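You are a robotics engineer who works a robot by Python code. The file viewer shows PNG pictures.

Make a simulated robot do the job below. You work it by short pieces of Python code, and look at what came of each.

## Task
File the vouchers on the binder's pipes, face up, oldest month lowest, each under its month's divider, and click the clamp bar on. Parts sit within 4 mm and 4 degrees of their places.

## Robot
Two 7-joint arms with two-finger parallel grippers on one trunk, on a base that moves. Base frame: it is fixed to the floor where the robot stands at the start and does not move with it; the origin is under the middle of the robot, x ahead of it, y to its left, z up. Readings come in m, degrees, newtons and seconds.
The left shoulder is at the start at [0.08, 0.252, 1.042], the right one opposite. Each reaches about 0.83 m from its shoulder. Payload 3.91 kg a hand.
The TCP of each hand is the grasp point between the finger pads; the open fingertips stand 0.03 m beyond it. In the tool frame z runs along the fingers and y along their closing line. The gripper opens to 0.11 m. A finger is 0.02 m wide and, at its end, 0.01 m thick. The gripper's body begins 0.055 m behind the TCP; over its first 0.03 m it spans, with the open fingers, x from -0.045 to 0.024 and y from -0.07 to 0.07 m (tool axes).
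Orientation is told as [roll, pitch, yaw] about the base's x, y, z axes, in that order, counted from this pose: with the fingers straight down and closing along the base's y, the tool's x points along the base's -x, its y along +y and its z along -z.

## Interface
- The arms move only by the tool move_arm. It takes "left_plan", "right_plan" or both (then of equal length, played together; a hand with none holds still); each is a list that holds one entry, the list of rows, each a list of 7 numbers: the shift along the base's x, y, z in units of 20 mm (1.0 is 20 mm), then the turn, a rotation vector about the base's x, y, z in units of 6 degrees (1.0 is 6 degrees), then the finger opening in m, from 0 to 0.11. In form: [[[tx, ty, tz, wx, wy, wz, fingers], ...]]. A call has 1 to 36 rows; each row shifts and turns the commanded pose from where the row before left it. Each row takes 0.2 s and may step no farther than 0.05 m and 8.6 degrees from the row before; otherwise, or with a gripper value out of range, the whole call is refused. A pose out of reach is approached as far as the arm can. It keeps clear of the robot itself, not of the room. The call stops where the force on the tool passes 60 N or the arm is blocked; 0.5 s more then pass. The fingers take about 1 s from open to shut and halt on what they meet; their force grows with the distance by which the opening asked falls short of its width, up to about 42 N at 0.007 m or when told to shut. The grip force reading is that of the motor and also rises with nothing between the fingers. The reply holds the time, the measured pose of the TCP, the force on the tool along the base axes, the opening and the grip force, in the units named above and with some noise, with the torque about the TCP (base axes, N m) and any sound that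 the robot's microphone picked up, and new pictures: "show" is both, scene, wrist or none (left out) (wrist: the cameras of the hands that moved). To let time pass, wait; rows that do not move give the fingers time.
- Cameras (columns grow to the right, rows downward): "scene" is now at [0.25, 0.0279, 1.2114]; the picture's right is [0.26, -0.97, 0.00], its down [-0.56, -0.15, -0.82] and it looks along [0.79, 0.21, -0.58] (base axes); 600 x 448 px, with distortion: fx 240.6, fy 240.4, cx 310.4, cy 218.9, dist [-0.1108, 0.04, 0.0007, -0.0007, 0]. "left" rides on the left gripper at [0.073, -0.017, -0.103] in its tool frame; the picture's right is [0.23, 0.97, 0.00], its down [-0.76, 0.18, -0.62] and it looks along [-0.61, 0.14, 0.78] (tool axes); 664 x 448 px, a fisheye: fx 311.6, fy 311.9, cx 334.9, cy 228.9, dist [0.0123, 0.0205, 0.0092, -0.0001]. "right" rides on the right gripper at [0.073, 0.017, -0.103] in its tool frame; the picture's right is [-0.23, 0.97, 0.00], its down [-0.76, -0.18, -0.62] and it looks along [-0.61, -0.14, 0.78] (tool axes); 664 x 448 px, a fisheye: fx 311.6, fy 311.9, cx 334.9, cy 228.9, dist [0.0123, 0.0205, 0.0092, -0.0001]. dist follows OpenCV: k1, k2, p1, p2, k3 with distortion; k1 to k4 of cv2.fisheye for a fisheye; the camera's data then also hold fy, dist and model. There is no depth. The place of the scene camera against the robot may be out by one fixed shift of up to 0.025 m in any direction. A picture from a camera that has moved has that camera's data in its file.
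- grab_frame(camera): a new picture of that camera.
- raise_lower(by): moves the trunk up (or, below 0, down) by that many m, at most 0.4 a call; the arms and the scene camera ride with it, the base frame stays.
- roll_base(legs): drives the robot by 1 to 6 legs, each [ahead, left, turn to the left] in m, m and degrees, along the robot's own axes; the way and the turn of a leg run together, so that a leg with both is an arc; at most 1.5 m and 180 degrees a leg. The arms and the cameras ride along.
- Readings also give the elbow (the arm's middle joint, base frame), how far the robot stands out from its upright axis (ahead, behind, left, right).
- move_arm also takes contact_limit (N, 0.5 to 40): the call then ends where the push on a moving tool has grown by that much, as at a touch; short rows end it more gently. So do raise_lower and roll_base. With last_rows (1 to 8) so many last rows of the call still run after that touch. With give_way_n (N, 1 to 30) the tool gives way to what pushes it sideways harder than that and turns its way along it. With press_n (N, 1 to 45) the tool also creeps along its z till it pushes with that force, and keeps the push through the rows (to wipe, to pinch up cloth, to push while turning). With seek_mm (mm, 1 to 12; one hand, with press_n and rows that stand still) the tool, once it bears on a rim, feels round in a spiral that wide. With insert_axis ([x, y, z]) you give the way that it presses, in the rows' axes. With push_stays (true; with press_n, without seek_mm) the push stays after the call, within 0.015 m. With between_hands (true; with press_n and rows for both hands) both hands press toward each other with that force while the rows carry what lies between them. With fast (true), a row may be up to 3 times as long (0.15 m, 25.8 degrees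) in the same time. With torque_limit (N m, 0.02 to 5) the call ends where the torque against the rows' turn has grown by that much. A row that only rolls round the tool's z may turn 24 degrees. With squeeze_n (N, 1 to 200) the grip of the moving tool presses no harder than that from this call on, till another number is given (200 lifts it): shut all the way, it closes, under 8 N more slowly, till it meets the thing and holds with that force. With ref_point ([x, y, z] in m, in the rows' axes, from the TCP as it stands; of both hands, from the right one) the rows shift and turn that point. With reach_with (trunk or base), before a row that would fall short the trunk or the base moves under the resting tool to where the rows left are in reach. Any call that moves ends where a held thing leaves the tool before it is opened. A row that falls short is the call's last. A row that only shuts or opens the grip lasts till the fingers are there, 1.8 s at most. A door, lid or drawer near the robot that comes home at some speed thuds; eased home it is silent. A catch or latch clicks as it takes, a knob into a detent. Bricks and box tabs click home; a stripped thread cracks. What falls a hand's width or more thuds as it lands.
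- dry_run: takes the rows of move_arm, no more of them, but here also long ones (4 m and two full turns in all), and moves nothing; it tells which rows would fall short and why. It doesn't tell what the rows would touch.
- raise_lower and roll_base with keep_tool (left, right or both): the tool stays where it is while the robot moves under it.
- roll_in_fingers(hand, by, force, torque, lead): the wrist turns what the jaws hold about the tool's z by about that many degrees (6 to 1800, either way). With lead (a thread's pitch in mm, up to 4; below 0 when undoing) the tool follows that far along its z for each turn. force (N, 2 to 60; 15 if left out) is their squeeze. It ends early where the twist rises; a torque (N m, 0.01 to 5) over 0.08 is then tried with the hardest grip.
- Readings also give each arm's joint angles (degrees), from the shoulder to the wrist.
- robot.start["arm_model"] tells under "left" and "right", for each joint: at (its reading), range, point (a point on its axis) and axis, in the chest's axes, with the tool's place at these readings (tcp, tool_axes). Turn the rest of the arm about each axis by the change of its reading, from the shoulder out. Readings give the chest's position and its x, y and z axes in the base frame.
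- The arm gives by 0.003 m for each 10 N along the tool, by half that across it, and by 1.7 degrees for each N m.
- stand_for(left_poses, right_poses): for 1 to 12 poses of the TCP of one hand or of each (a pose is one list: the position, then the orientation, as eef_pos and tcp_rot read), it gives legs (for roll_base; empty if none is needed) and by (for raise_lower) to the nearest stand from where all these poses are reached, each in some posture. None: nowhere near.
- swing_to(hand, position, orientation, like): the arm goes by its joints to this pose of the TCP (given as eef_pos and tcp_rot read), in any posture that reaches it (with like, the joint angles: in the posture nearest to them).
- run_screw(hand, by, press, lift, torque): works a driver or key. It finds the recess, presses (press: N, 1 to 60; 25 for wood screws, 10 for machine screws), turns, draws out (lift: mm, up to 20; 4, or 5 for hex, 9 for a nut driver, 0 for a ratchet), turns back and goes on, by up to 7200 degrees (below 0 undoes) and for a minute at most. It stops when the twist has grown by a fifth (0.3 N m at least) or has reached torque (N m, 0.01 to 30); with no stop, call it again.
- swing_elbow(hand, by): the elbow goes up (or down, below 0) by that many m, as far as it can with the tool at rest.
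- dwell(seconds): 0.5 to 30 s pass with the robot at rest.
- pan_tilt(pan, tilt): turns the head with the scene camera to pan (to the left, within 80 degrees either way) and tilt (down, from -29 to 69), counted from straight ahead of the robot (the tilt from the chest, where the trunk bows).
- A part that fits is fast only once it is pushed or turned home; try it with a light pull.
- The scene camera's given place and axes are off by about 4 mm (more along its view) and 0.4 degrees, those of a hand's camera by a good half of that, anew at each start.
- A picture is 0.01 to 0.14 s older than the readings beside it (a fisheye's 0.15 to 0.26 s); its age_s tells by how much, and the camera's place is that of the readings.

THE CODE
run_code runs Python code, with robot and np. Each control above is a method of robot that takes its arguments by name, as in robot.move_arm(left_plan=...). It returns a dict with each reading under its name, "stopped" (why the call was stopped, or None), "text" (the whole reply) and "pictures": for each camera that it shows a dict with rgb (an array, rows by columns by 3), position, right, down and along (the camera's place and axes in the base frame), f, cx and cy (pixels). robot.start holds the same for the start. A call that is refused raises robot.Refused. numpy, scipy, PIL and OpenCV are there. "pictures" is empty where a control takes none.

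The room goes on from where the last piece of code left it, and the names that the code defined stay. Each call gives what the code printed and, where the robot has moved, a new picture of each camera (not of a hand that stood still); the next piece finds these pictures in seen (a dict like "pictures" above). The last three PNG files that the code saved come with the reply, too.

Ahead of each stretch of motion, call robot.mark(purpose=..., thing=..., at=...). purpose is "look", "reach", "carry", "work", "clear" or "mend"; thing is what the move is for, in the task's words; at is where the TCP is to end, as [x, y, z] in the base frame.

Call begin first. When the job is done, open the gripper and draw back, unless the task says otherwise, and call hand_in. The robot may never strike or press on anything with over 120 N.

Request:
begin()

```text
The code runs in /workdir/runs/start0.
t: 0.0
left_eef_pos: [0.4447, 0.2161, 1.0401]
left_tcp_rot: [0.0, 0.0, 0.0]
left_contact_force: [-0.4, 0.8, -1.2]
left_ft_torque: [-0.05, 0.01, 0.02]
left_grip_width: 0.1098
left_grip_force: 0.0
left_joint angles: [131.5, 44.8, -65.8, 111.6, -72.3, 115.2, -108.0]
left_elbow: [0.3298, 0.4671, 1.0917]
right_eef_pos: [0.4856, -0.1504, 0.963]
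right_tcp_rot: [0.0, -0.1, 0.0]
right_contact_force: [0.1, 0.4, 0.4]
right_ft_torque: [0.01, 0.01, 0.0]
right_grip_width: 0.1098
right_grip_force: 0.0
right_joint angles: [116.7, 32.3, -61.8, 106.1, -88.8, 115.2, -107.3]
right_elbow: [0.3749, -0.4063, 1.0241]
trunk travel left (down, up): [-0.304, 0.21]
robot x, y, heading: [0.0039, -0.001, 0.2]
stands out: [0.533, 0.315, 0.542, 0.482]
chest position: [0.0622, 0.0001, 1.054]
chest axes: [[0.8348, 0.0, -0.5505], [0.0, 1.0, 0.0], [0.5505, 0.0, 0.8348]]
head pan, tilt: [14.8, 35.1]
at 0 s; pictures: scene, right, left
```

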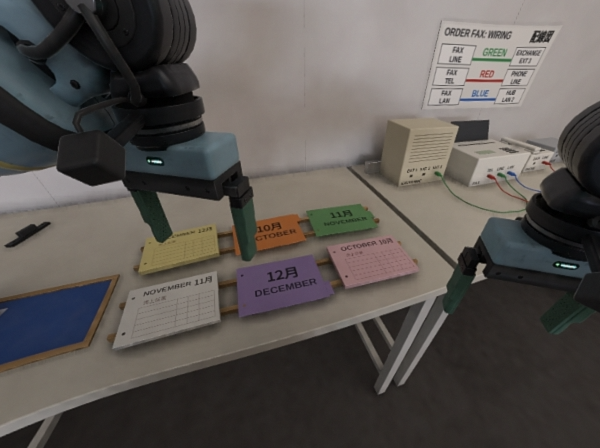

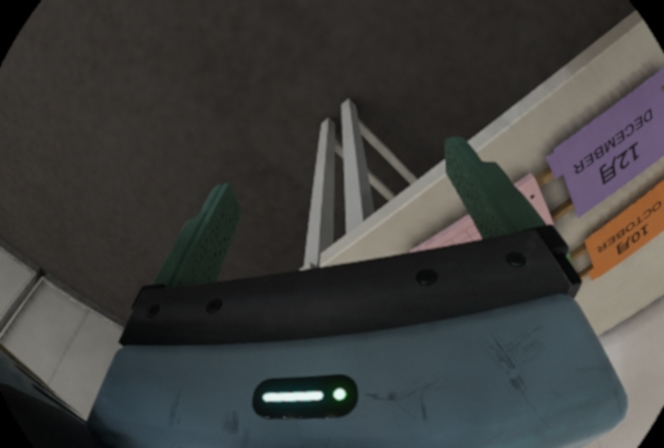

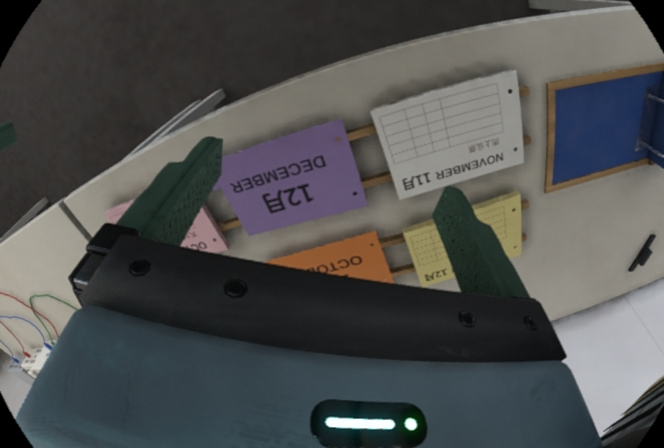

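```python
import numpy as np, cv2
from PIL import Image
print(robot.start.keys())
for k,v in robot.start['pictures'].items():
    print(k,{a:b for a,b in v.items() if a!='rgb'})
print(robot.start['arm_model'])
print([m for m in dir(robot) if not m.startswith('_')])
def up(img,name,box=None,s=2):
    if isinstance(img,dict): img=img['rgb']
    img=np.asarray(img,dtype=np.uint8)
    if box: img=img[box[1]:box[3],box[0]:box[2]]
    Image.fromarray(cv2.resize(img,None,fx=s,fy=s,interpolation=cv2.INTER_CUBIC)).save(name)
up(robot.start['pictures']['scene'],'a.png',s=2)
up(robot.start['pictures']['left'],'b.png',s=2)
```

```text
dict_keys(['stopped', 'text', 't', 'left_eef_pos', 'left_tcp_rot', 'left_contact_force', 'left_ft_torque', 'left_grip_width', 'left_grip_force', 'left_joint angles', 'left_elbow', 'right_eef_pos', 'right_tcp_rot', 'right_contact_force', 'right_ft_torque', 'right_grip_width', 'right_grip_force', 'right_joint angles', 'right_elbow', 'trunk travel left (down, up)', 'robot x, y, heading', 'stands out', 'chest position', 'chest axes', 'head pan, tilt', 'pictures', 'arm_model'])
scene {'position': array([0.25  , 0.0279, 1.2114]), 'right': array([ 0.2556, -0.9668,  0.    ]), 'down': array([-0.5562, -0.1471, -0.8179]), 'along': array([ 0.7907,  0.2091, -0.5753]), 'f': 240.6, 'cx': 310.4, 'cy': 218.9, 'fy': 240.4, 'dist': array([-0.1108,  0.04  ,  0.0007, -0.0007,  0.    ]), 'model': 'radial', 'age_s': 0.053}
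right {'position': array([ 0.4143, -0.1351,  1.0658]), 'right': array([0.2269, 0.9739, 0.0015]), 'down': array([ 0.7608, -0.1782,  0.6241]), 'along': array([ 0.6081, -0.1404, -0.7813]), 'f': 311.6, 'cx': 334.9, 'cy': 228.9, 'fy': 311.9, 'dist': array([ 0.0123,  0.0205,  0.0092, -0.0001]), 'model': 'fisheye', 'age_s': 0.177}
left {'position': array([0.3701, 0.1996, 1.144 ]), 'right': array([-2.293e-01,  9.734e-01, -5.000e-04]), 'down': array([0.7607, 0.1795, 0.6237]), 'along': array([ 0.6072,  0.1426, -0.7816]), 'f': 311.6, 'cx': 334.9, 'cy': 228.9, 'fy': 311.9, 'dist': array([ 0.0123,  0.0205,  0.0092, -0.0001]), 'model': 'fisheye', 'age_s': 0.229}
{'left': {'at': [131.52, 44.83, -65.78, 111.56, -72.29, 115.16, -108.01], 'range': [[-66.0, 170.0], [-23.0, 147.0], [-147.0, 147.0], [2.0, 144.0], [-164.0, 164.0], [-115.0, 115.0], [-172.0, 172.0]], 'point': [[0.02, 0.182, 0.0], [0.02, 0.252, 0.0], [0.073, 0.3224, 0.0469], [0.203, 0.4672, 0.1785], [0.2201, 0.3952, 0.2497], [0.22, 0.2154, 0.3561], [0.2503, 0.2154, 0.3102]], 'axis': [[0.0, -1.0, 0.0], [-0.6629, 0.0, 0.7487], [-0.531, -0.705, -0.4701], [0.8211, -0.2909, -0.491], [0.0003, 0.8606, -0.5093], [0.7935, 0.3098, 0.5239], [-0.551, 0.0001, 0.8345]], 'slides': [False, False, False, False, False, False, False], 'tcp': [0.3247, 0.2154, 0.1976], 'tool_axes': [[-0.8345, -0.0006, -0.551], [-0.0005, 1.0, -0.0004], [0.551, -0.0001, -0.8345]]}, 'right': {'at': [116.73, 32.28, -61.82, 106.08, -88.75, 115.16, -107.33], 'range': [[-66.0, 170.0], [-23.0, 147.0], [-147.0, 147.0], [2.0, 144.0], [-164.0, 164.0], [-115.0, 115.0], [-172.0, 172.0]], 'point': [[0.02, -0.182, 0.0], [0.02, -0.252, 0.0], [0.0954, -0.3053, 0.038], [0.2775, -0.4074, 0.1455], [0.3001, -0.3317, 0.2113], [0.2982, -0.1512, 0.3164], [0.3285, -0.1512, 0.2705]], 'axis':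 [[0.0, -1.0, 0.0], [0.4498, 0.0, -0.8931], [0.7551, -0.5341, 0.3802], [-0.6217, -0.3992, 0.6739], [-0.0092, 0.864, 0.5034], [-0.7965, 0.298, -0.526], [0.5511, -0.0001, -0.8345]], 'slides': [False, False, False, False, False, False, False], 'tcp': [0.4029, -0.1512, 0.1579], 'tool_axes': [[-0.8345, 0.0002, -0.5511], [0.0002, 1.0, 0.0], [0.5511, -0.0001, -0.8345]]}}
['Refused', 'start']
at 0 s; pictures: a.png, b.png
```

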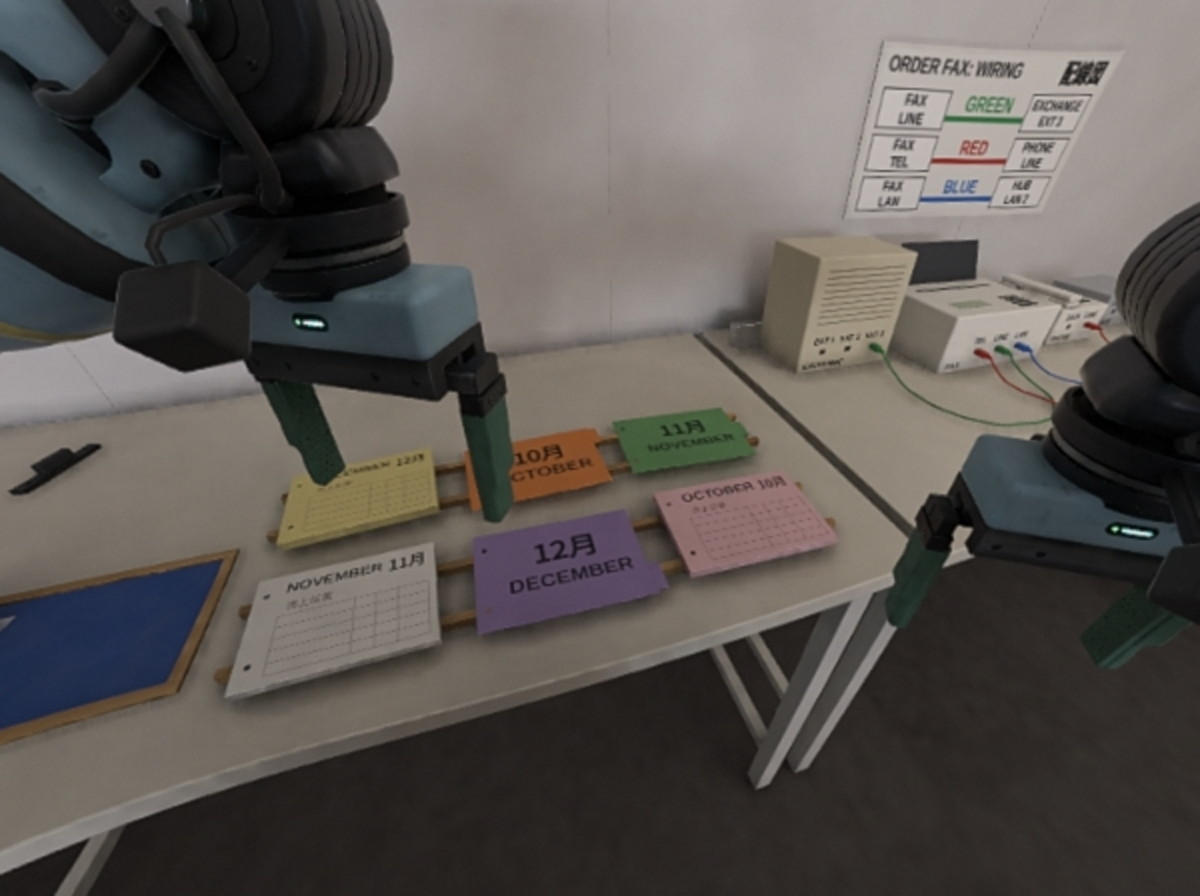

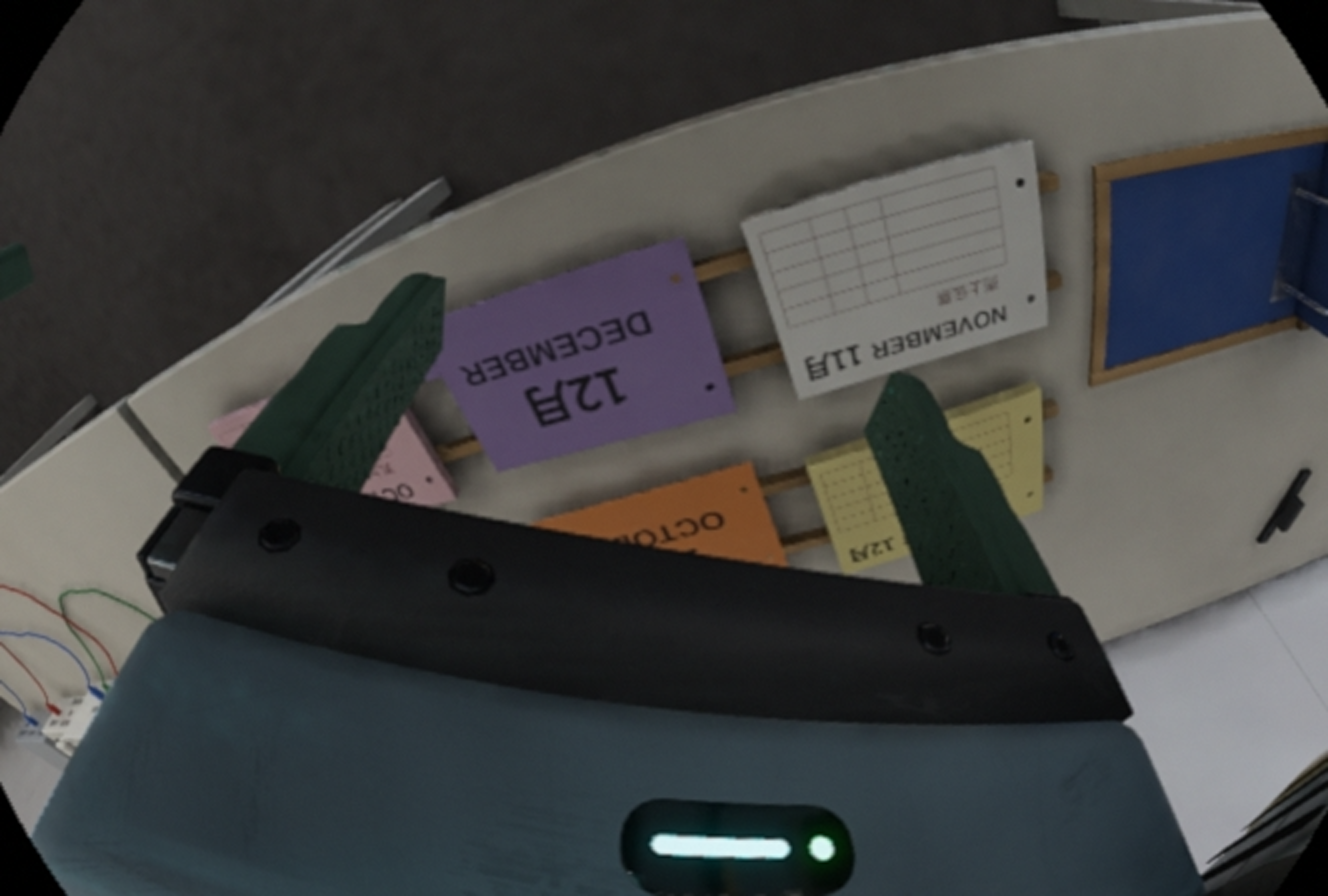

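```python
S0=robot.start['pictures']
robot.mark(purpose="look",thing="binder, pipes and clamp bar",at=list(robot.start['left_eef_pos']))
r=robot.pan_tilt(pan=50,tilt=42)
print(r['text'])
S1=r['pictures']['scene']
print({a:b for a,b in S1.items() if a!='rgb'})
up(S1,'a.png',s=2)
```

```text
t: 1.4
left_eef_pos: [0.4447, 0.2161, 1.0401]
left_tcp_rot: [0.0, 0.0, 0.0]
left_contact_force: [0.3, -0.1, -0.2]
left_ft_torque: [0.01, 0.01, 0.01]
left_grip_width: 0.1098
left_grip_force: 0.0
left_joint angles: [131.5, 44.8, -65.8, 111.6, -72.3, 115.2, -108.0]
left_elbow: [0.3298, 0.4671, 1.0917]
right_eef_pos: [0.4856, -0.1504, 0.963]
right_tcp_rot: [0.0, -0.1, 0.0]
right_contact_force: [-0.2, 0.4, 0.3]
right_ft_torque: [0.0, 0.02, -0.04]
right_grip_width: 0.1098
right_grip_force: 0.1
right_joint angles: [116.7, 32.3, -61.8, 106.1, -88.8, 115.2, -107.3]
right_elbow: [0.3749, -0.4063, 1.0241]
trunk travel left (down, up): [-0.304, 0.21]
robot x, y, heading: [0.0039, -0.001, 0.2]
stands out: [0.533, 0.315, 0.542, 0.482]
chest position: [0.0622, 0.0001, 1.054]
chest axes: [[0.8348, 0.0, -0.5505], [0.0, 1.0, 0.0], [0.5505, 0.0, 0.8348]]
head pan, tilt: [49.9, 42.0]
{'position': array([0.2105, 0.0788, 1.1986]), 'right': array([ 0.7655, -0.6435,  0.    ]), 'down': array([-0.4309, -0.5126, -0.7427]), 'along': array([ 0.4779,  0.5685, -0.6697]), 'f': 240.6, 'cx': 310.4, 'cy': 218.9, 'fy': 240.4, 'dist': array([-0.1108,  0.04  ,  0.0007, -0.0007,  0.    ]), 'model': 'radial', 'age_s': 0.024}
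at 1 s; pictures: scene, a.png
```

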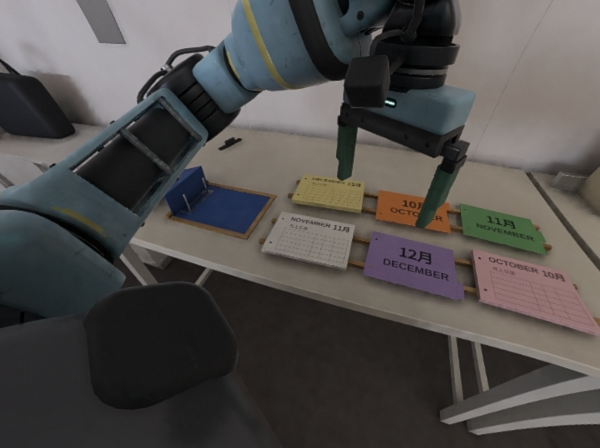

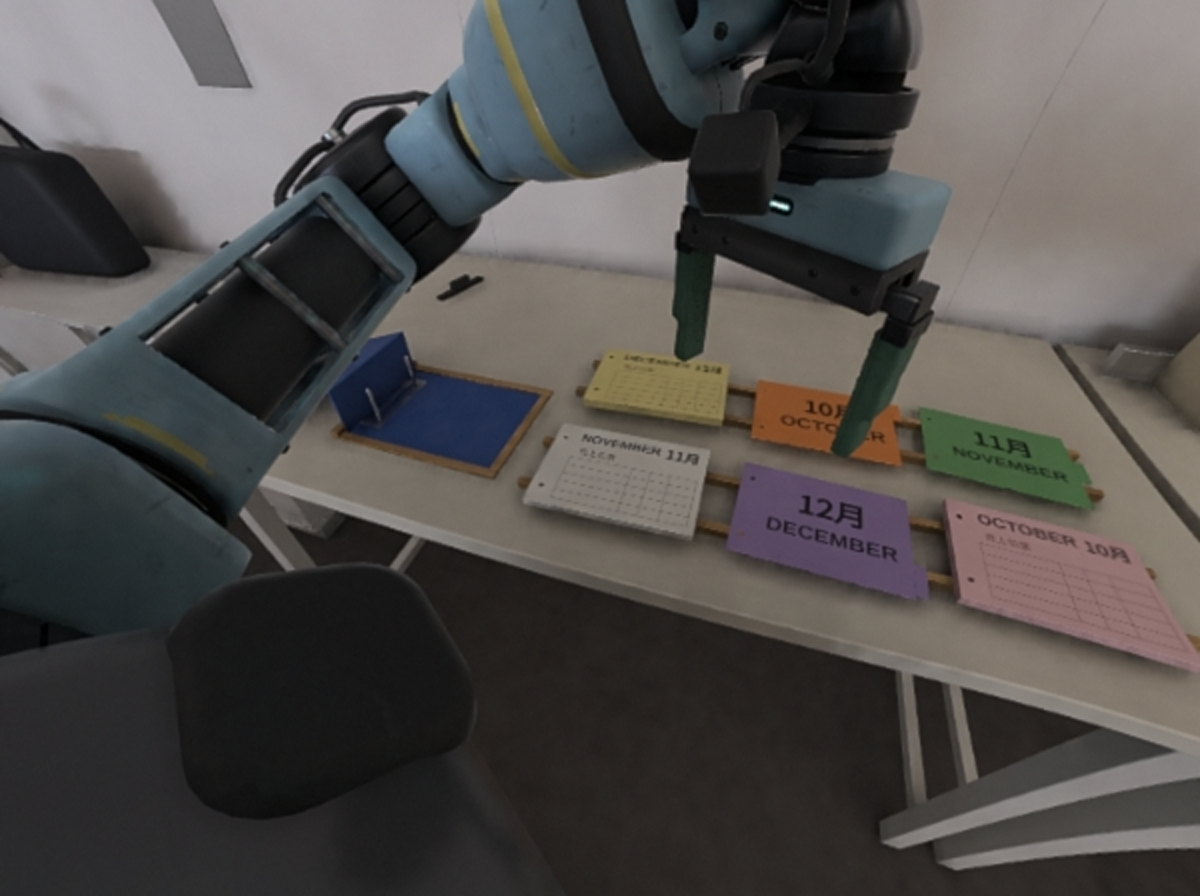

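```python
from scipy.spatial.transform import Rotation as Rot
from scipy.optimize import least_squares
def Kof(c): return np.array([[c['f'],0,c['cx']],[0,c['fy'],c['cy']],[0,0,1.]])
def Rof(c):
    R=np.array([c['right'],c['down'],c['along']]).T
    u,_,vt=np.linalg.svd(R); return u@vt
def proj(c,P):
    P=np.atleast_2d(np.asarray(P,float)); q=(P-c['position'])@Rof(c)
    d=c['dist']
    if c['model']=='fisheye':
        r=np.hypot(q[:,0],q[:,1]); th=np.arctan2(r,q[:,2])
        td=th*(1+d[0]*th**2+d[1]*th**4+d[2]*th**6+d[3]*th**8)
        s=td/np.maximum(r,1e-12); x=q[:,0]*s;y=q[:,1]*s
    else:
        a=q[:,0]/q[:,2];b=q[:,1]/q[:,2];r2=a*a+b*b
        k=1+d[0]*r2+d[1]*r2**2+d[4]*r2**3
        x=a*k+2*d[2]*a*b+d[3]*(r2+2*a*a); y=b*k+d[2]*(r2+2*b*b)+2*d[3]*a*b
    return np.stack([c['f']*x+c['cx'],c['fy']*y+c['cy']],1)
def ray(c,uv):
    uv=np.atleast_2d(np.asarray(uv,float))
    if c['model']=='fisheye':
        x=(uv[:,0]-c['cx'])/c['f'];y=(uv[:,1]-c['cy'])/c['fy'];td=np.hypot(x,y);d=c['dist'];th=td.copy()
        for _ in range(20):
            f=th*(1+d[0]*th**2+d[1]*th**4+d[2]*th**6+d[3]*th**8)-td
            th-=f/(1+3*d[0]*th**2+5*d[1]*th**4+7*d[2]*th**6+9*d[3]*th**8)
        s=np.sin(th)/np.maximum(td,1e-12); v=np.stack([x*s,y*s,np.cos(th)],1)
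    else:
        p=cv2.undistortPointsIter(uv.reshape(-1,1,2),Kof(c),np.array(c['dist']),None,None,(3,100,1e-10)).reshape(-1,2)
        v=np.c_[p,np.ones(len(p))]; v/=np.linalg.norm(v,axis=1)[:,None]
    return v@Rof(c).T
def onz(c,uv,z):
    v=ray(c,uv); t=(z-c['position'][2])/v[:,2]; return c['position']+v*t[:,None]
def tri(obs):
    A=np.zeros((3,3));b=np.zeros(3)
    for c,uv in obs:
        v=ray(c,uv)[0];M=np.eye(3)-np.outer(v,v);A+=M;b+=M@c['position']
    P=np.linalg.solve(A,b)
    return P,[np.round(proj(c,P)[0]-uv,1) for c,uv in obs]
def grab(cam,n=8):
    ims=[]
    for i in range(n):
        g=robot.grab_frame(camera=cam); c=g['pictures'][cam]; ims.append(c['rgb'].astype(float))
    c=dict(c); c['rgb']=np.mean(ims,0); return c
def zoom(c,name,box,s=6,gain=1.0,pts=None,step=10):
    img=np.clip(c['rgb'].astype(float)*gain,0,255)[box[1]:box[3],box[0]:box[2]]
    o=np.clip(cv2.resize(img,None,fx=s,fy=s,interpolation=cv2.INTER_CUBIC),0,255).astype(np.uint8).copy()
    for u in range((box[0]//step+1)*step,box[2],step):
        x=int((u-box[0]+.5)*s);cv2.line(o,(x,0),(x,8),(255,255,0),1);cv2.putText(o,str(u),(x-12,20),0,.35,(255,255,0),1)
    for v in range((box[1]//step+1)*step,box[3],step):
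        y=int((v-box[1]+.5)*s);cv2.line(o,(0,y),(8,y),(255,255,0),1);cv2.putText(o,str(v),(10,y+4),0,.35,(255,255,0),1)
    if pts is not None:
        for u,v in pts: cv2.circle(o,(int((u-box[0]+.5)*s),int((v-box[1]+.5)*s)),1,(255,0,0),-1)
    Image.fromarray(o).save(name)
np.set_printoptions(precision=4,suppress=True,linewidth=150)
S1=grab('scene');L1=grab('left');R1=grab('right')
print(robot.grab_frame(camera='left')['text'])
zoom(S1,'a.png',(150,125,300,250),8,1.5)
zoom(L1,'b.png',(530,50,664,290),5,1.7)
zoom(S1,'c.png',(250,160,600,345),4,1.3,step=20)
print(L1['position'],S0['left']['position'])
```

```text
taken
[0.3701 0.1996 1.144 ] [0.3701 0.1996 1.144 ]
at 1 s; pictures: a.png, b.png, c.png
```

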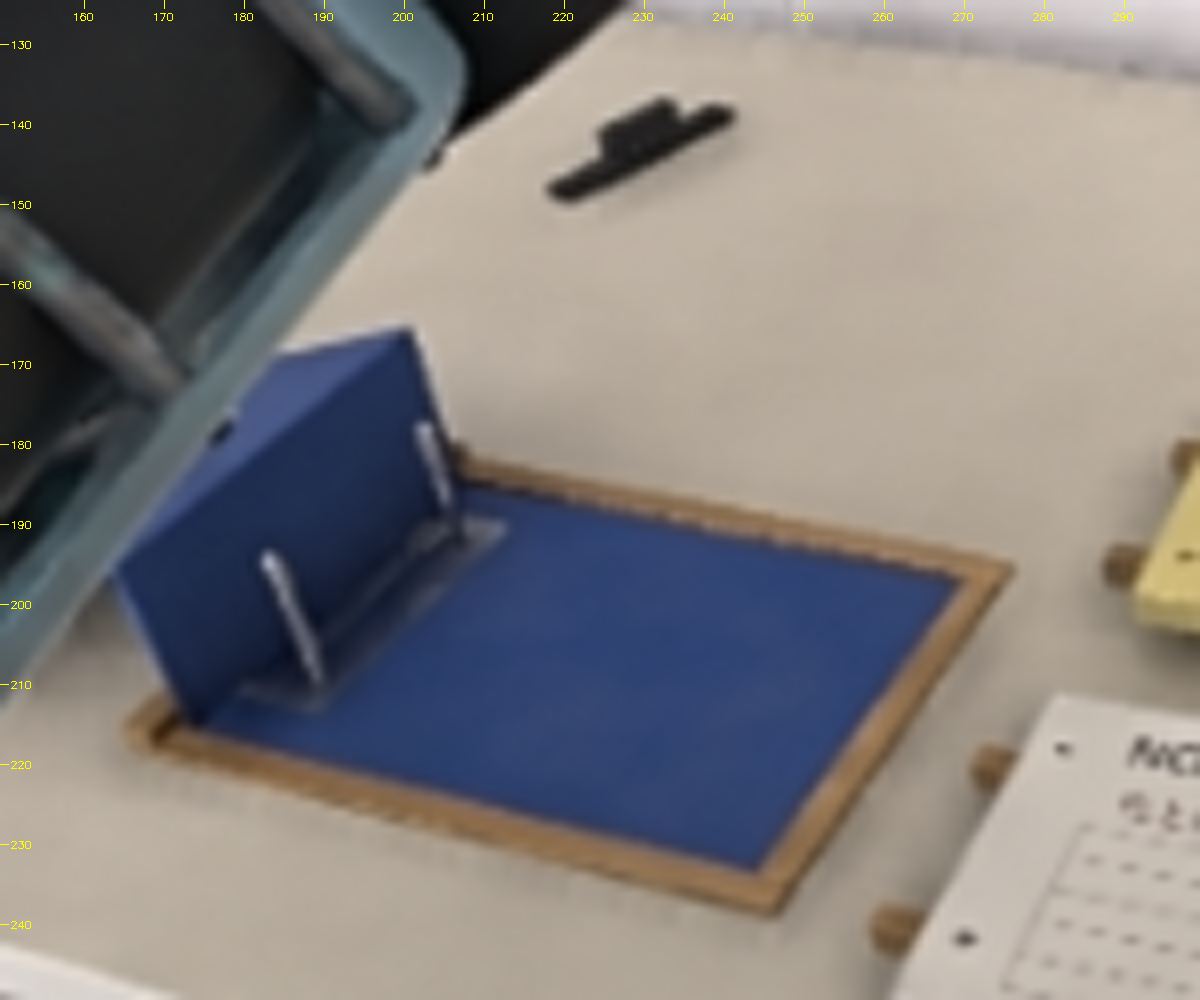

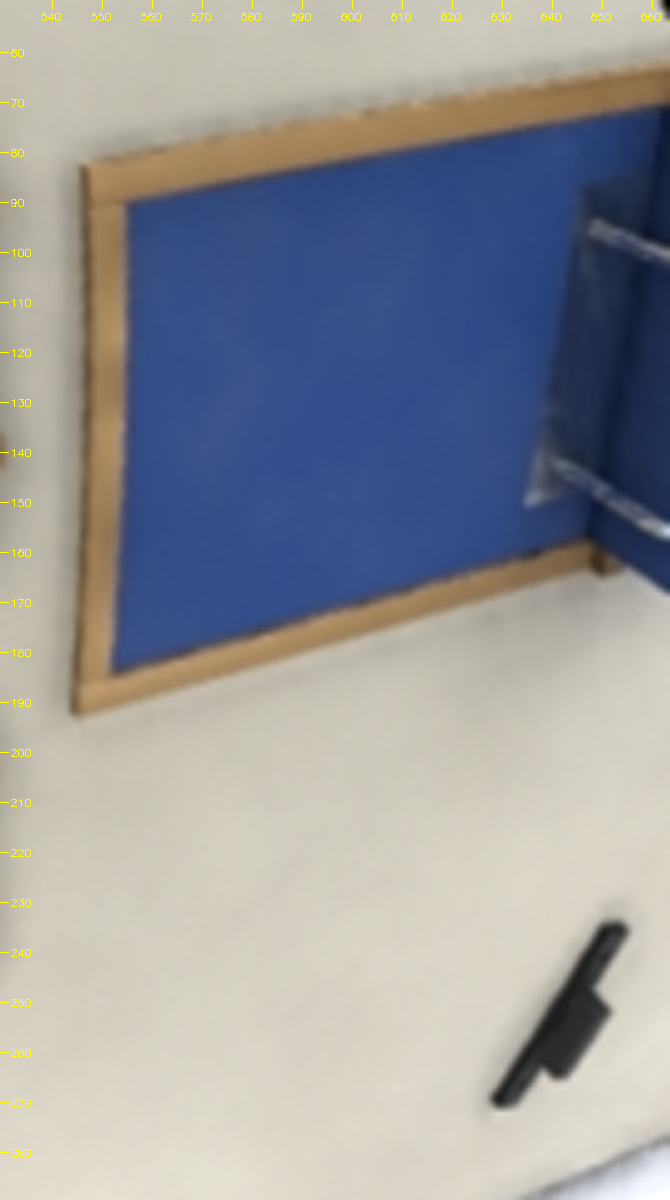

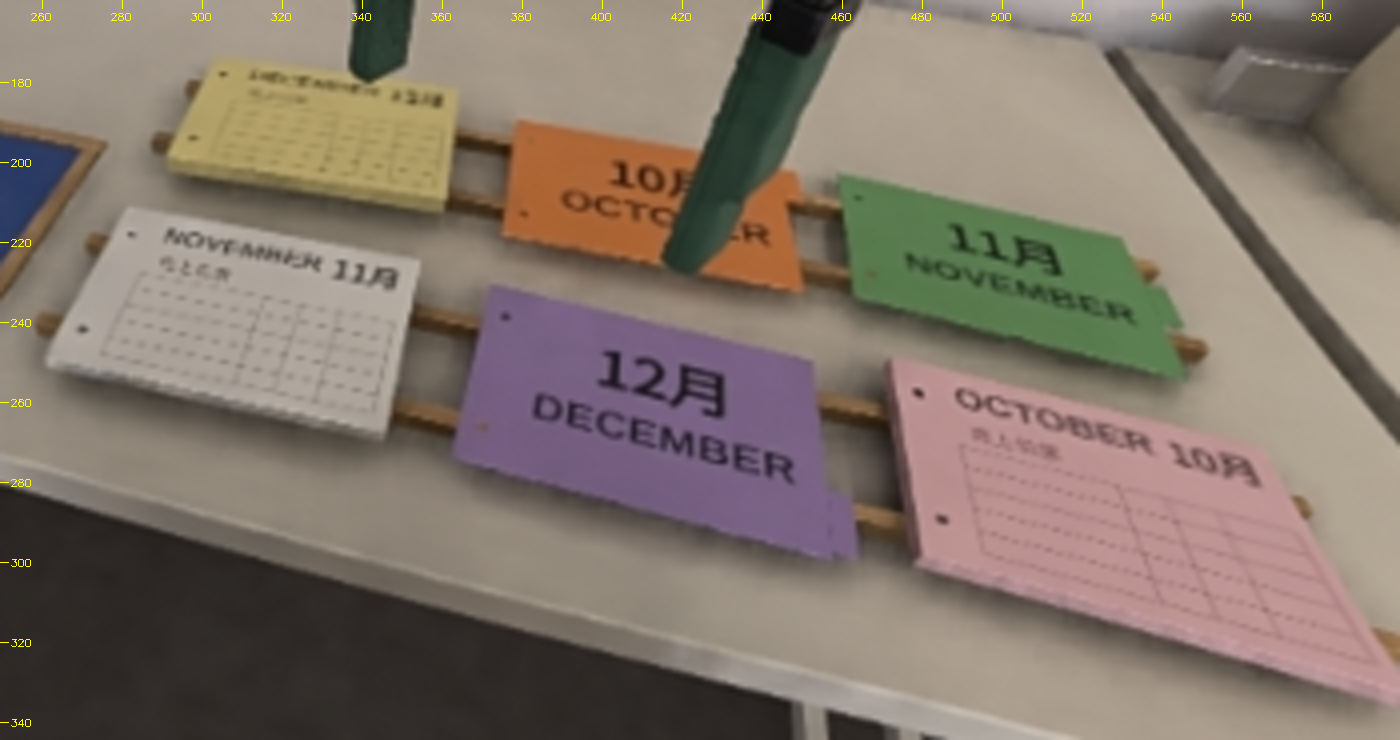

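```python
zoom(L1,'a.png',(200,55,545,300),4,1.6,step=20)
zoom(R1,'b.png',(400,0,664,300),4,1.6,step=20)
zoom(S0['scene'],'c.png',(90,190,440,360),4,1.4,step=20)
```

```text
at 1 s; pictures: a.png, b.png, c.png
```

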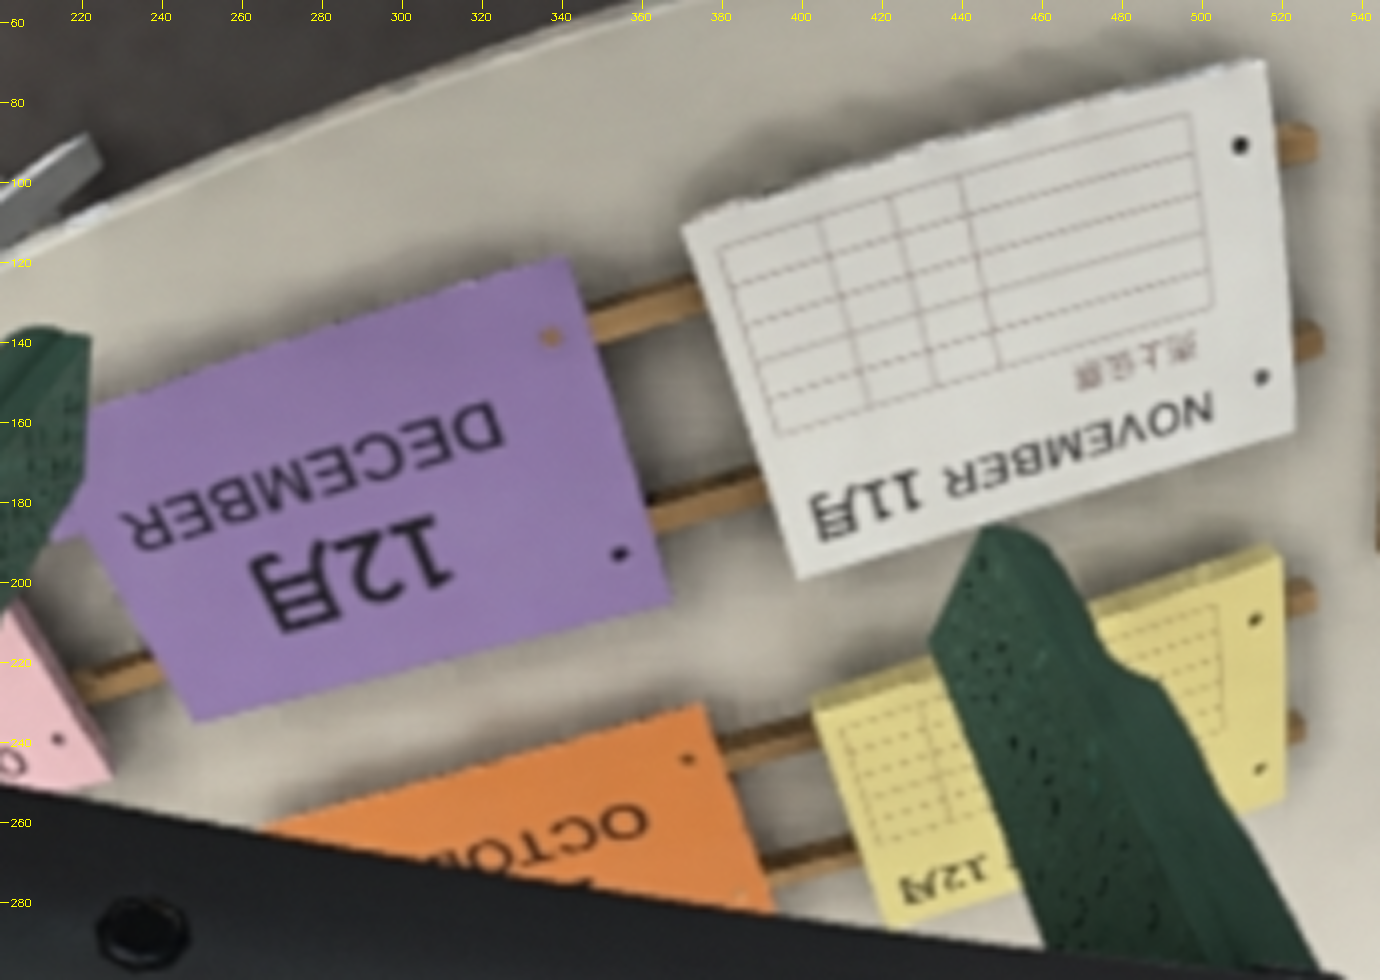

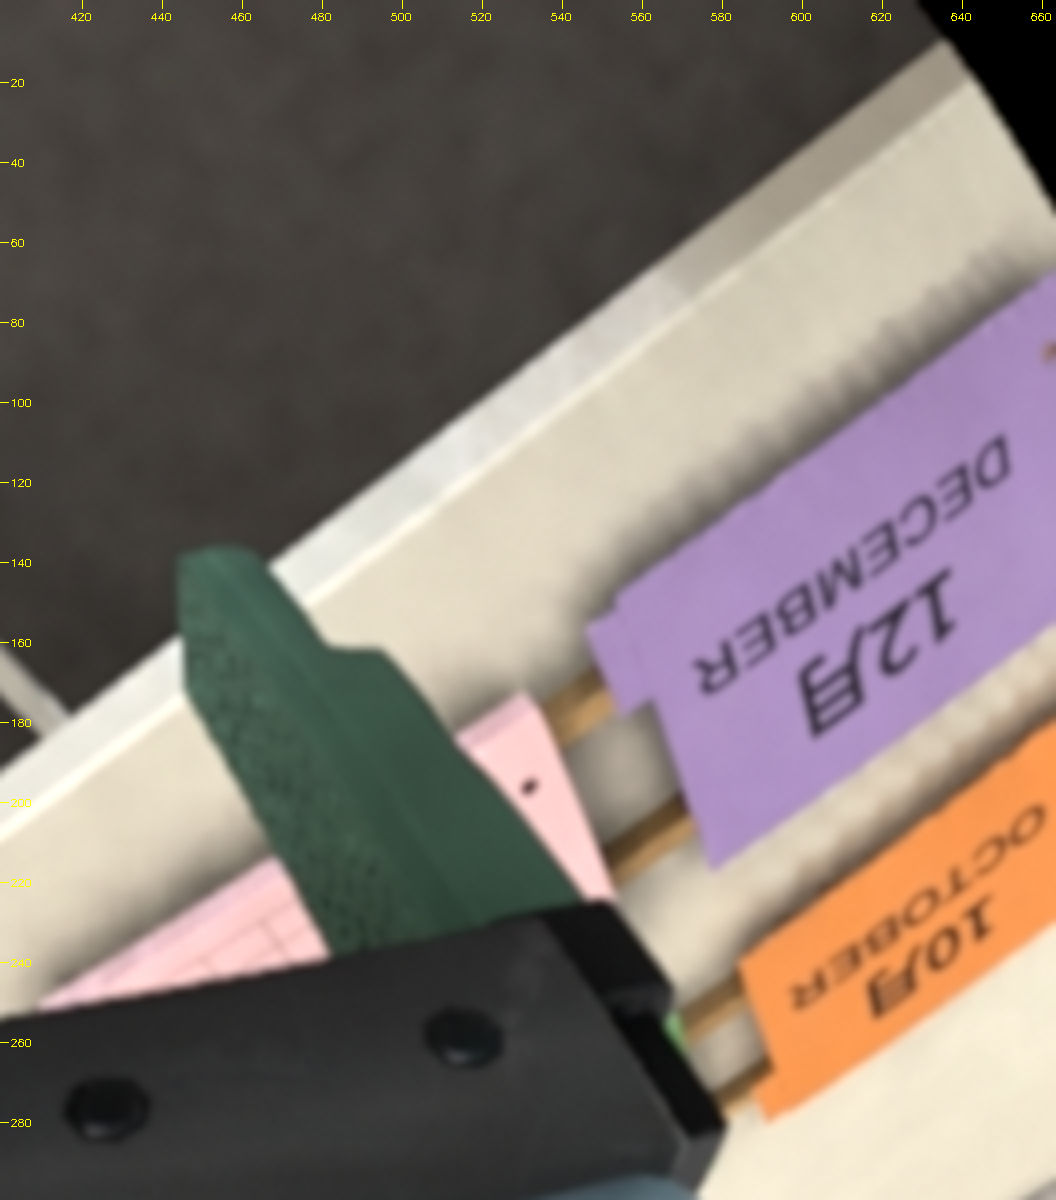

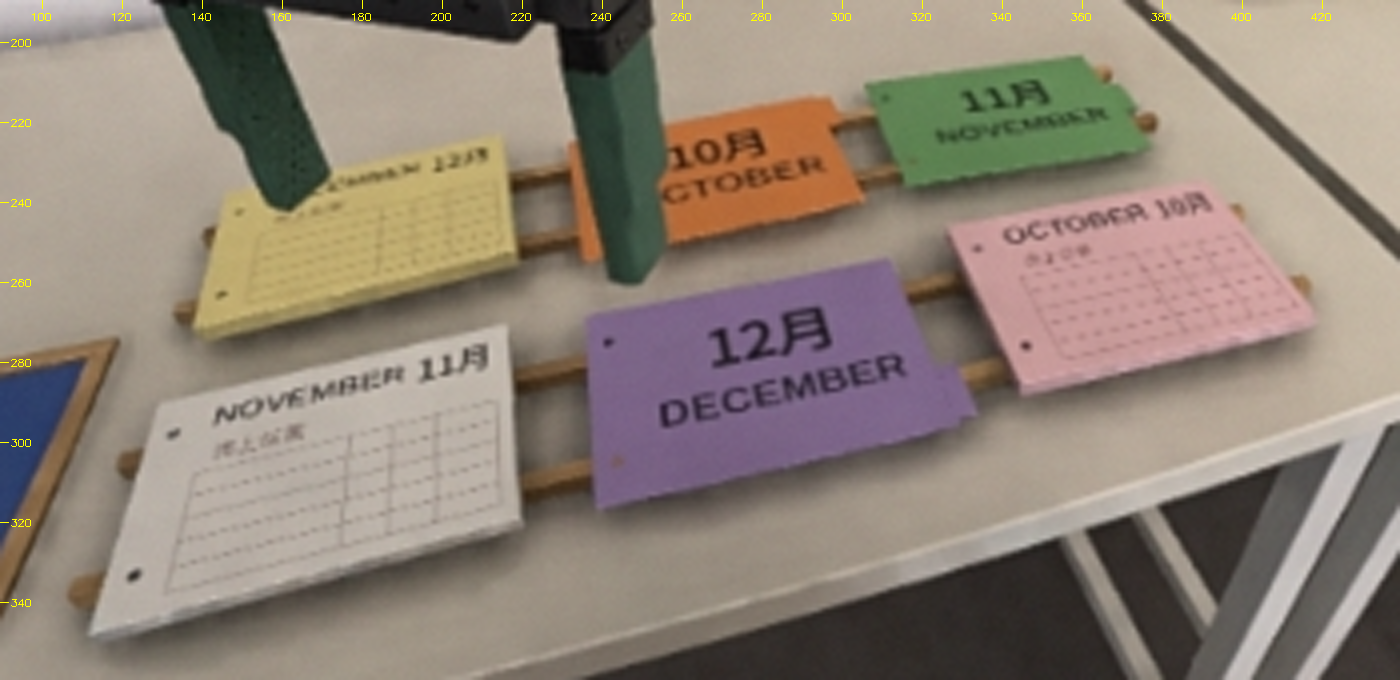

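```python
def Z(box,s,d): return {k:np.array([box[0]+v[0]/s-.5,box[1]+v[1]/s-.5]) for k,v in d.items()}
oL=Z((200,55),4,dict(pFR=(193,723),pFL=(674,602),pNL=(566,256),pHN=(551,337),pHF=(620,553),pT=(83,536),wNL=(1266,63),wFL=(1296,429),wFR=(799,580),wNR=(682,232),wHN=(1240,145),wHF=(1261,377),yNL=(1284,557),yFL=(1285,799),yNR=(811,712),yHN=(1255,619),yHF=(1260,768),oNL=(704,702),oHN=(687,759),kHF=(58,739)))
oL.update(Z((530,50),5,dict(bNR=(127,203),bFR=(111,672),fNR=(86,165),fFR=(76,716),pipeNb=(594,228),pipeFb=(556,463),barN=(616,928),barF=(503,1103))))
oR=Z((400,0),4,dict(pFR=(712,870),pNR=(614,597),pHN=(1051,351),pT=(651,697),kHN=(529,787),oNR=(738,962)))
oS0=Z((90,190),4,dict(pFR=(890,259),pFL=(586,316),pNL=(597,510),pHN=(618,460),pHF=(608,342),pNR=(962,425),wNL=(90,633),wFL=(158,405),wFR=(506,324),wNR=(523,520),wHN=(134,575),wHF=(173,433),yHN=(221,294),yHF=(239,211),yNL=(193,328),yNR=(519,251),yFR=(500,135),kHN=(1026,345),kHF=(978,248),kFL=(948,228),kFR=(1204,179),kNR=(1316,316),kNL=(1022,386),gFL=(865,83),gFR=(1082,55),gNR=(1153,149),gNL=(904,187),oNR=(866,202),oNL=(582,261),fFR=(119,339),bFR=(86,358)))
oS1=Z((250,160),4,dict(pFR=(812,361),pFL=(491,285),pNL=(454,458),pHN=(482,427),pHF=(505,316),pNR=(835,561),wNL=(47,361),wFL=(127,207),wFR=(420,259),wNR=(385,432),wHN=(83,329),wHF=(132,234),yHN=(193,138),yHF=(223,73),yFL=(215,57),yNL=(167,160),yNR=(445,201),yFR=(459,89),kHN=(942,519),kHF=(918,393),kFL=(891,359),kFR=(1260,442),kNL=(922,556),gFL=(838,174),gFR=(1121,238),gNR=(1187,380),gNL=(853,298),oNR=(803,293),oNL=(502,236),oFL=(517,121),oHN=(523,214)))
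oS1.update(Z((150,125),8,dict(bNR=(758,873),bFR=(962,578),fNR=(778,905),fFR=(1016,567),pipeNb=(320,687),pipeFb=(458,530),barN=(558,192),barF=(726,112))))
cams=[(L1,oL,'L'),(R1,oR,'R'),(S0['scene'],oS0,'S'),(S1,oS1,'S')]
names=sorted({k for c,o,_ in cams for k in o if sum(k in oo for _,oo,_ in cams)>=2})
def adj(c,dp,dr):
    c=dict(c);R=Rof(c)@Rot.from_rotvec(dr).as_matrix();c['position']=c['position']+dp;c['right'],c['down'],c['along']=R.T;return c
P0=np.array([tri([(c,o[k]) for c,o,_ in cams if k in o])[0] for k in names])
def getc(x):
    d={'L':x[0:6],'R':x[6:12],'S':x[12:18]}
    return [(adj(c,d[t][:3],d[t][3:]),o) for c,o,t in cams]
def res(x):
    P=x[18:].reshape(-1,3);r=[]
    for c,o in getc(x):
        ks=[k for k in names if k in o]
        r+=list(((proj(c,P[[names.index(k) for k in ks]])-np.array([o[k] for k in ks]))/.4).ravel())
    r+=list(x[:18]/np.array([.0015]*3+[.003]*3+[.0015]*3+[.003]*3+[.015]*3+[.005]*3))
    for grp in ['pog','w','y','k']:
        zs=[P[i,2] for i,k in enumerate(names) if k[0] in grp and not k.startswith('pipe')]
        r+=list((np.array(zs)-np.mean(zs))/.0005)
    return np.array(r)
s=least_squares(res,np.r_[np.zeros(18),P0.ravel()],loss='soft_l1')
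print(s.x[:18].reshape(3,6),s.cost)
PT=dict(zip(names,s.x[18:].reshape(-1,3)))
for k in names: print(k,PT[k])
CC=getc(s.x); xcal=s.x[:18].copy()
for a,b in [('pHN','pHF'),('wHN','wHF'),('yHN','yHF'),('kHN','kHF'),('pNL','pFL'),('pFL','pFR'),('wNL','wFL'),('wFL','wFR'),('pipeNb','pipeFb'),('bNR','bFR'),('barN','barF'),('gNL','gNR'),('oNL','oNR'),('yNL','yNR'),('kFL','kFR')]:
    d=PT[b]-PT[a];print(a,b,np.linalg.norm(d),np.degrees(np.arctan2(d[1],d[0])))
```

```text
[[ 0.0006 -0.0065 -0.0018 -0.0007  0.003   0.005 ]
 [-0.0008  0.0036  0.0023 -0.0006  0.0077 -0.0014]
 [ 0.0183  0.0092 -0.0131  0.0006  0.0067  0.0043]] 45.067074882222414
bFR [0.4824 0.5512 0.7991]
bNR [0.3612 0.4728 0.8   ]
barF [0.598  0.9373 0.8068]
barN [0.5004 0.9148 0.8034]
fFR [0.5007 0.5495 0.7965]
fNR [0.3577 0.4523 0.8051]
gFL [0.8515 0.2008 0.8033]
gFR [0.9339 0.046  0.8033]
gNL [0.7399 0.143  0.8034]
gNR [ 0.8225 -0.0122  0.8033]
kFL [0.6996 0.107  0.811 ]
kFR [ 0.7886 -0.0448  0.811 ]
kHF [0.6865 0.0867 0.8111]
kHN [0.6187 0.0488 0.8109]
kNL [0.5915 0.0476 0.811 ]
oHN [0.65   0.3146 0.8034]
oNL [0.6235 0.3122 0.8034]
oNR [0.7202 0.1644 0.8034]
pFL [0.5851 0.2895 0.8033]
pFR [0.6729 0.1364 0.8035]
pHF [0.5709 0.2676 0.8035]
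pHN [0.5039 0.2287 0.8034]
pNL [0.4783 0.2267 0.8033]
pNR [0.5665 0.0733 0.8032]
pT [0.6013 0.0934 0.8031]
pipeFb [0.3602 0.6868 0.7988]
pipeNb [0.2941 0.6494 0.7935]
wFL [0.4632 0.4711 0.8102]
wFR [0.563  0.3249 0.8102]
wHF [0.4511 0.4482 0.8103]
wHN [0.3867 0.4041 0.8103]
wNL [0.3616 0.4008 0.8101]
wNR [0.4616 0.2551 0.81  ]
yFL [0.6065 0.5615 0.8176]
yFR [0.7088 0.4191 0.8177]
yHF [0.5943 0.5384 0.8177]
yHN [0.5317 0.4921 0.8176]
yNL [0.5059 0.4875 0.8176]
yNR [0.6086 0.3448 0.8176]
pHN pHF 0.07744924963819652 30.11823146122523
wHN wHF 0.0780027492549922 34.39212262930164
yHN yHF 0.07786094381722257 36.53395295751446
kHN kHF 0.07767907115774635 29.175078325130027
pNL pFL 0.1238697772987924 30.428906677383452
pFL pFR 0.1764554233404193 -60.170895929931824
wNL wFL 0.12357354732823422 34.70692995791105
wFL wFR 0.17702307848233834 -55.69254416797035
pipeNb pipeFb 0.0761157167098096 29.50885825308711
bNR bFR 0.14434320289108044 32.9155035212055
barN barF 0.10018801859008654 12.95996651363558
gNL gNR 0.17581549764301696 -61.99187118811021
oNL oNR 0.1766530449441333 -56.80964228161666
yNL yNR 0.17586879799771735 -54.254504656449505
kFL kFR 0.17596863680453254 -59.596294462867675
at 1 s; pictures: none, as the robot has not moved
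```

```python
def res2(x):
    P=dict(zip(names,x[18:].reshape(-1,3)));r=list(res(x))
    for g in 'pwyk': r.append((np.linalg.norm(P[g+'HN']-P[g+'HF'])-.08)/.0002)
    return np.array(r)
s=least_squares(res2,s.x)
print(s.x[:18].reshape(3,6),s.cost)
PT=dict(zip(names,s.x[18:].reshape(-1,3)))
for k in names: print(k,PT[k])
CC=getc(s.x); xcal=s.x[:18].copy()
for a,b in [('pHN','pHF'),('wHN','wHF'),('yHN','yHF'),('kHN','kHF'),('pNL','pFL'),('pFL','pFR'),('wNL','wFL'),('wFL','wFR'),('pipeNb','pipeFb'),('bNR','bFR'),('barN','barF'),('gNL','gNR'),('oNL','oNR'),('yNL','yNR'),('kFL','kFR')]:
    d=PT[b]-PT[a];print(a,b,np.linalg.norm(d),np.degrees(np.arctan2(d[1],d[0])))
for c,o in CC:
    print({k:tuple(np.round(proj(c,PT[k])[0]-o[k],1)) for k in o if k in PT and np.abs(proj(c,PT[k])[0]-o[k]).max()>.6})
S1c=CC[3][0];L1c=CC[0][0];S0c=CC[2][0];R1c=CC[1][0]
def ortho(c,z,ctr,ang,size,mm=1.0,gain=1.0):
    # up of picture = direction ang
    a=np.radians(ang);u=np.array([np.cos(a),np.sin(a)]);v=np.array([-np.sin(a),np.cos(a)])
    W=int(size[0]*1000/mm);H=int(size[1]*1000/mm)
    jj,ii=np.meshgrid(np.arange(W),np.arange(H))
    XY=np.array(ctr)[:2]+((H/2-ii)*mm/1000)[...,None]*u+((W/2-jj)*mm/1000)[...,None]*v
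    uv=proj(c,np.c_[XY.reshape(-1,2),np.full(W*H,z)]).reshape(H,W,2).astype(np.float32)
    return np.clip(cv2.remap(c['rgb'].astype(np.float32),uv[...,0],uv[...,1],cv2.INTER_CUBIC)*gain,0,255).astype(np.uint8)
Image.fromarray(ortho(S1c,.79,(.55,.45),32,(1.4,.8),gain=1.3)).save('a.png')
Image.fromarray(ortho(L1c,.79,(.55,.45),32,(1.4,.8),gain=1.5)).save('b.png')
```

```text
[[ 0.0007 -0.0026 -0.0018 -0.002   0.005   0.0056]
 [-0.0008  0.0025  0.002  -0.0012  0.0053 -0.0011]
 [ 0.0155  0.0106 -0.0136  0.0044  0.0056  0.0046]] 65.68397162471297
bFR [0.4847 0.563  0.7932]
bNR [0.3612 0.4825 0.7943]
barF [0.6014 0.9538 0.8035]
barN [0.5023 0.9309 0.8   ]
fFR [0.5031 0.5607 0.7912]
fNR [0.3576 0.4617 0.7994]
gFL [0.8621 0.2064 0.7969]
gFR [0.9458 0.0485 0.7969]
gNL [0.7475 0.1473 0.7969]
gNR [ 0.8315 -0.0109  0.7969]
kFL [0.7065 0.1105 0.8045]
kFR [ 0.797  -0.0441  0.8045]
kHF [0.6936 0.0897 0.8044]
kHN [0.6236 0.051  0.8045]
kNL [0.596  0.0498 0.8045]
oHN [0.656  0.322  0.7969]
oNL [0.629  0.3196 0.7969]
oNR [0.7275 0.1689 0.7969]
pFL [0.5897 0.2963 0.7969]
pFR [0.6791 0.1402 0.7971]
pHF [0.5756 0.2742 0.7968]
pHN [0.5065 0.2341 0.7972]
pNL [0.4806 0.232  0.7967]
pNR [0.5704 0.076  0.7967]
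pT [0.6059 0.0964 0.7967]
pipeFb [0.36   0.6938 0.799 ]
pipeNb [0.2928 0.6621 0.7882]
wFL [0.4655 0.4821 0.8035]
wFR [0.5675 0.3327 0.8035]
wHF [0.4532 0.4588 0.8035]
wHN [0.3874 0.4133 0.8036]
wNL [0.3617 0.4098 0.8034]
wNR [0.4635 0.2611 0.8031]
yFL [0.6115 0.5739 0.812 ]
yFR [0.7159 0.4288 0.812 ]
yHF [0.5991 0.5505 0.812 ]
yHN [0.535  0.5027 0.812 ]
yNL [0.5086 0.4981 0.8119]
yNR [0.6134 0.3524 0.8119]
pHN pHF 0.07994794211758392 30.14519355208002
wHN wHF 0.07998761626636351 34.62439919999146
yHN yHF 0.07999573256314109 36.72186412303054
kHN kHF 0.07996537783817434 28.93208381483063
pNL pFL 0.12663732343034356 30.49632028227447
pFL pFR 0.1798846571069495 -60.20194663652996
wNL wFL 0.12647112105550826 34.86774964097766
wFL wFR 0.18087643025010713 -55.68718457821551
pipeNb pipeFb 0.0751323709550159 25.240818044398907
bNR bFR 0.14742950269927343 33.097600495072015
barN barF 0.10178713478941674 13.042337323533356
gNL gNR 0.17909693311929917 -62.04055947104552
oNL oNR 0.18004617997478006 -56.808985674881775
yNL yNR 0.17947635071498 -54.25780685954206
kFL kFR 0.17909429420099043 -59.6600840350944
{'wNL': (np.float64(-0.6), np.float64(-0.0)), 'wNR': (np.float64(-0.2), np.float64(-0.6)), 'pipeFb': (np.float64(0.7), np.float64(0.3))}
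{}
{'pNL': (np.float64(0.3), np.float64(-0.8)), 'wNR': (np.float64(-0.3), np.float64(-1.2))}
{'pNL': (np.float64(-0.7), np.float64(-0.0)), 'wNL': (np.float64(-0.8), np.float64(-0.6)), 'pipeFb': (np.float64(0.7), np.float64(1.1))}
at 1 s; pictures: a.png, b.png
```

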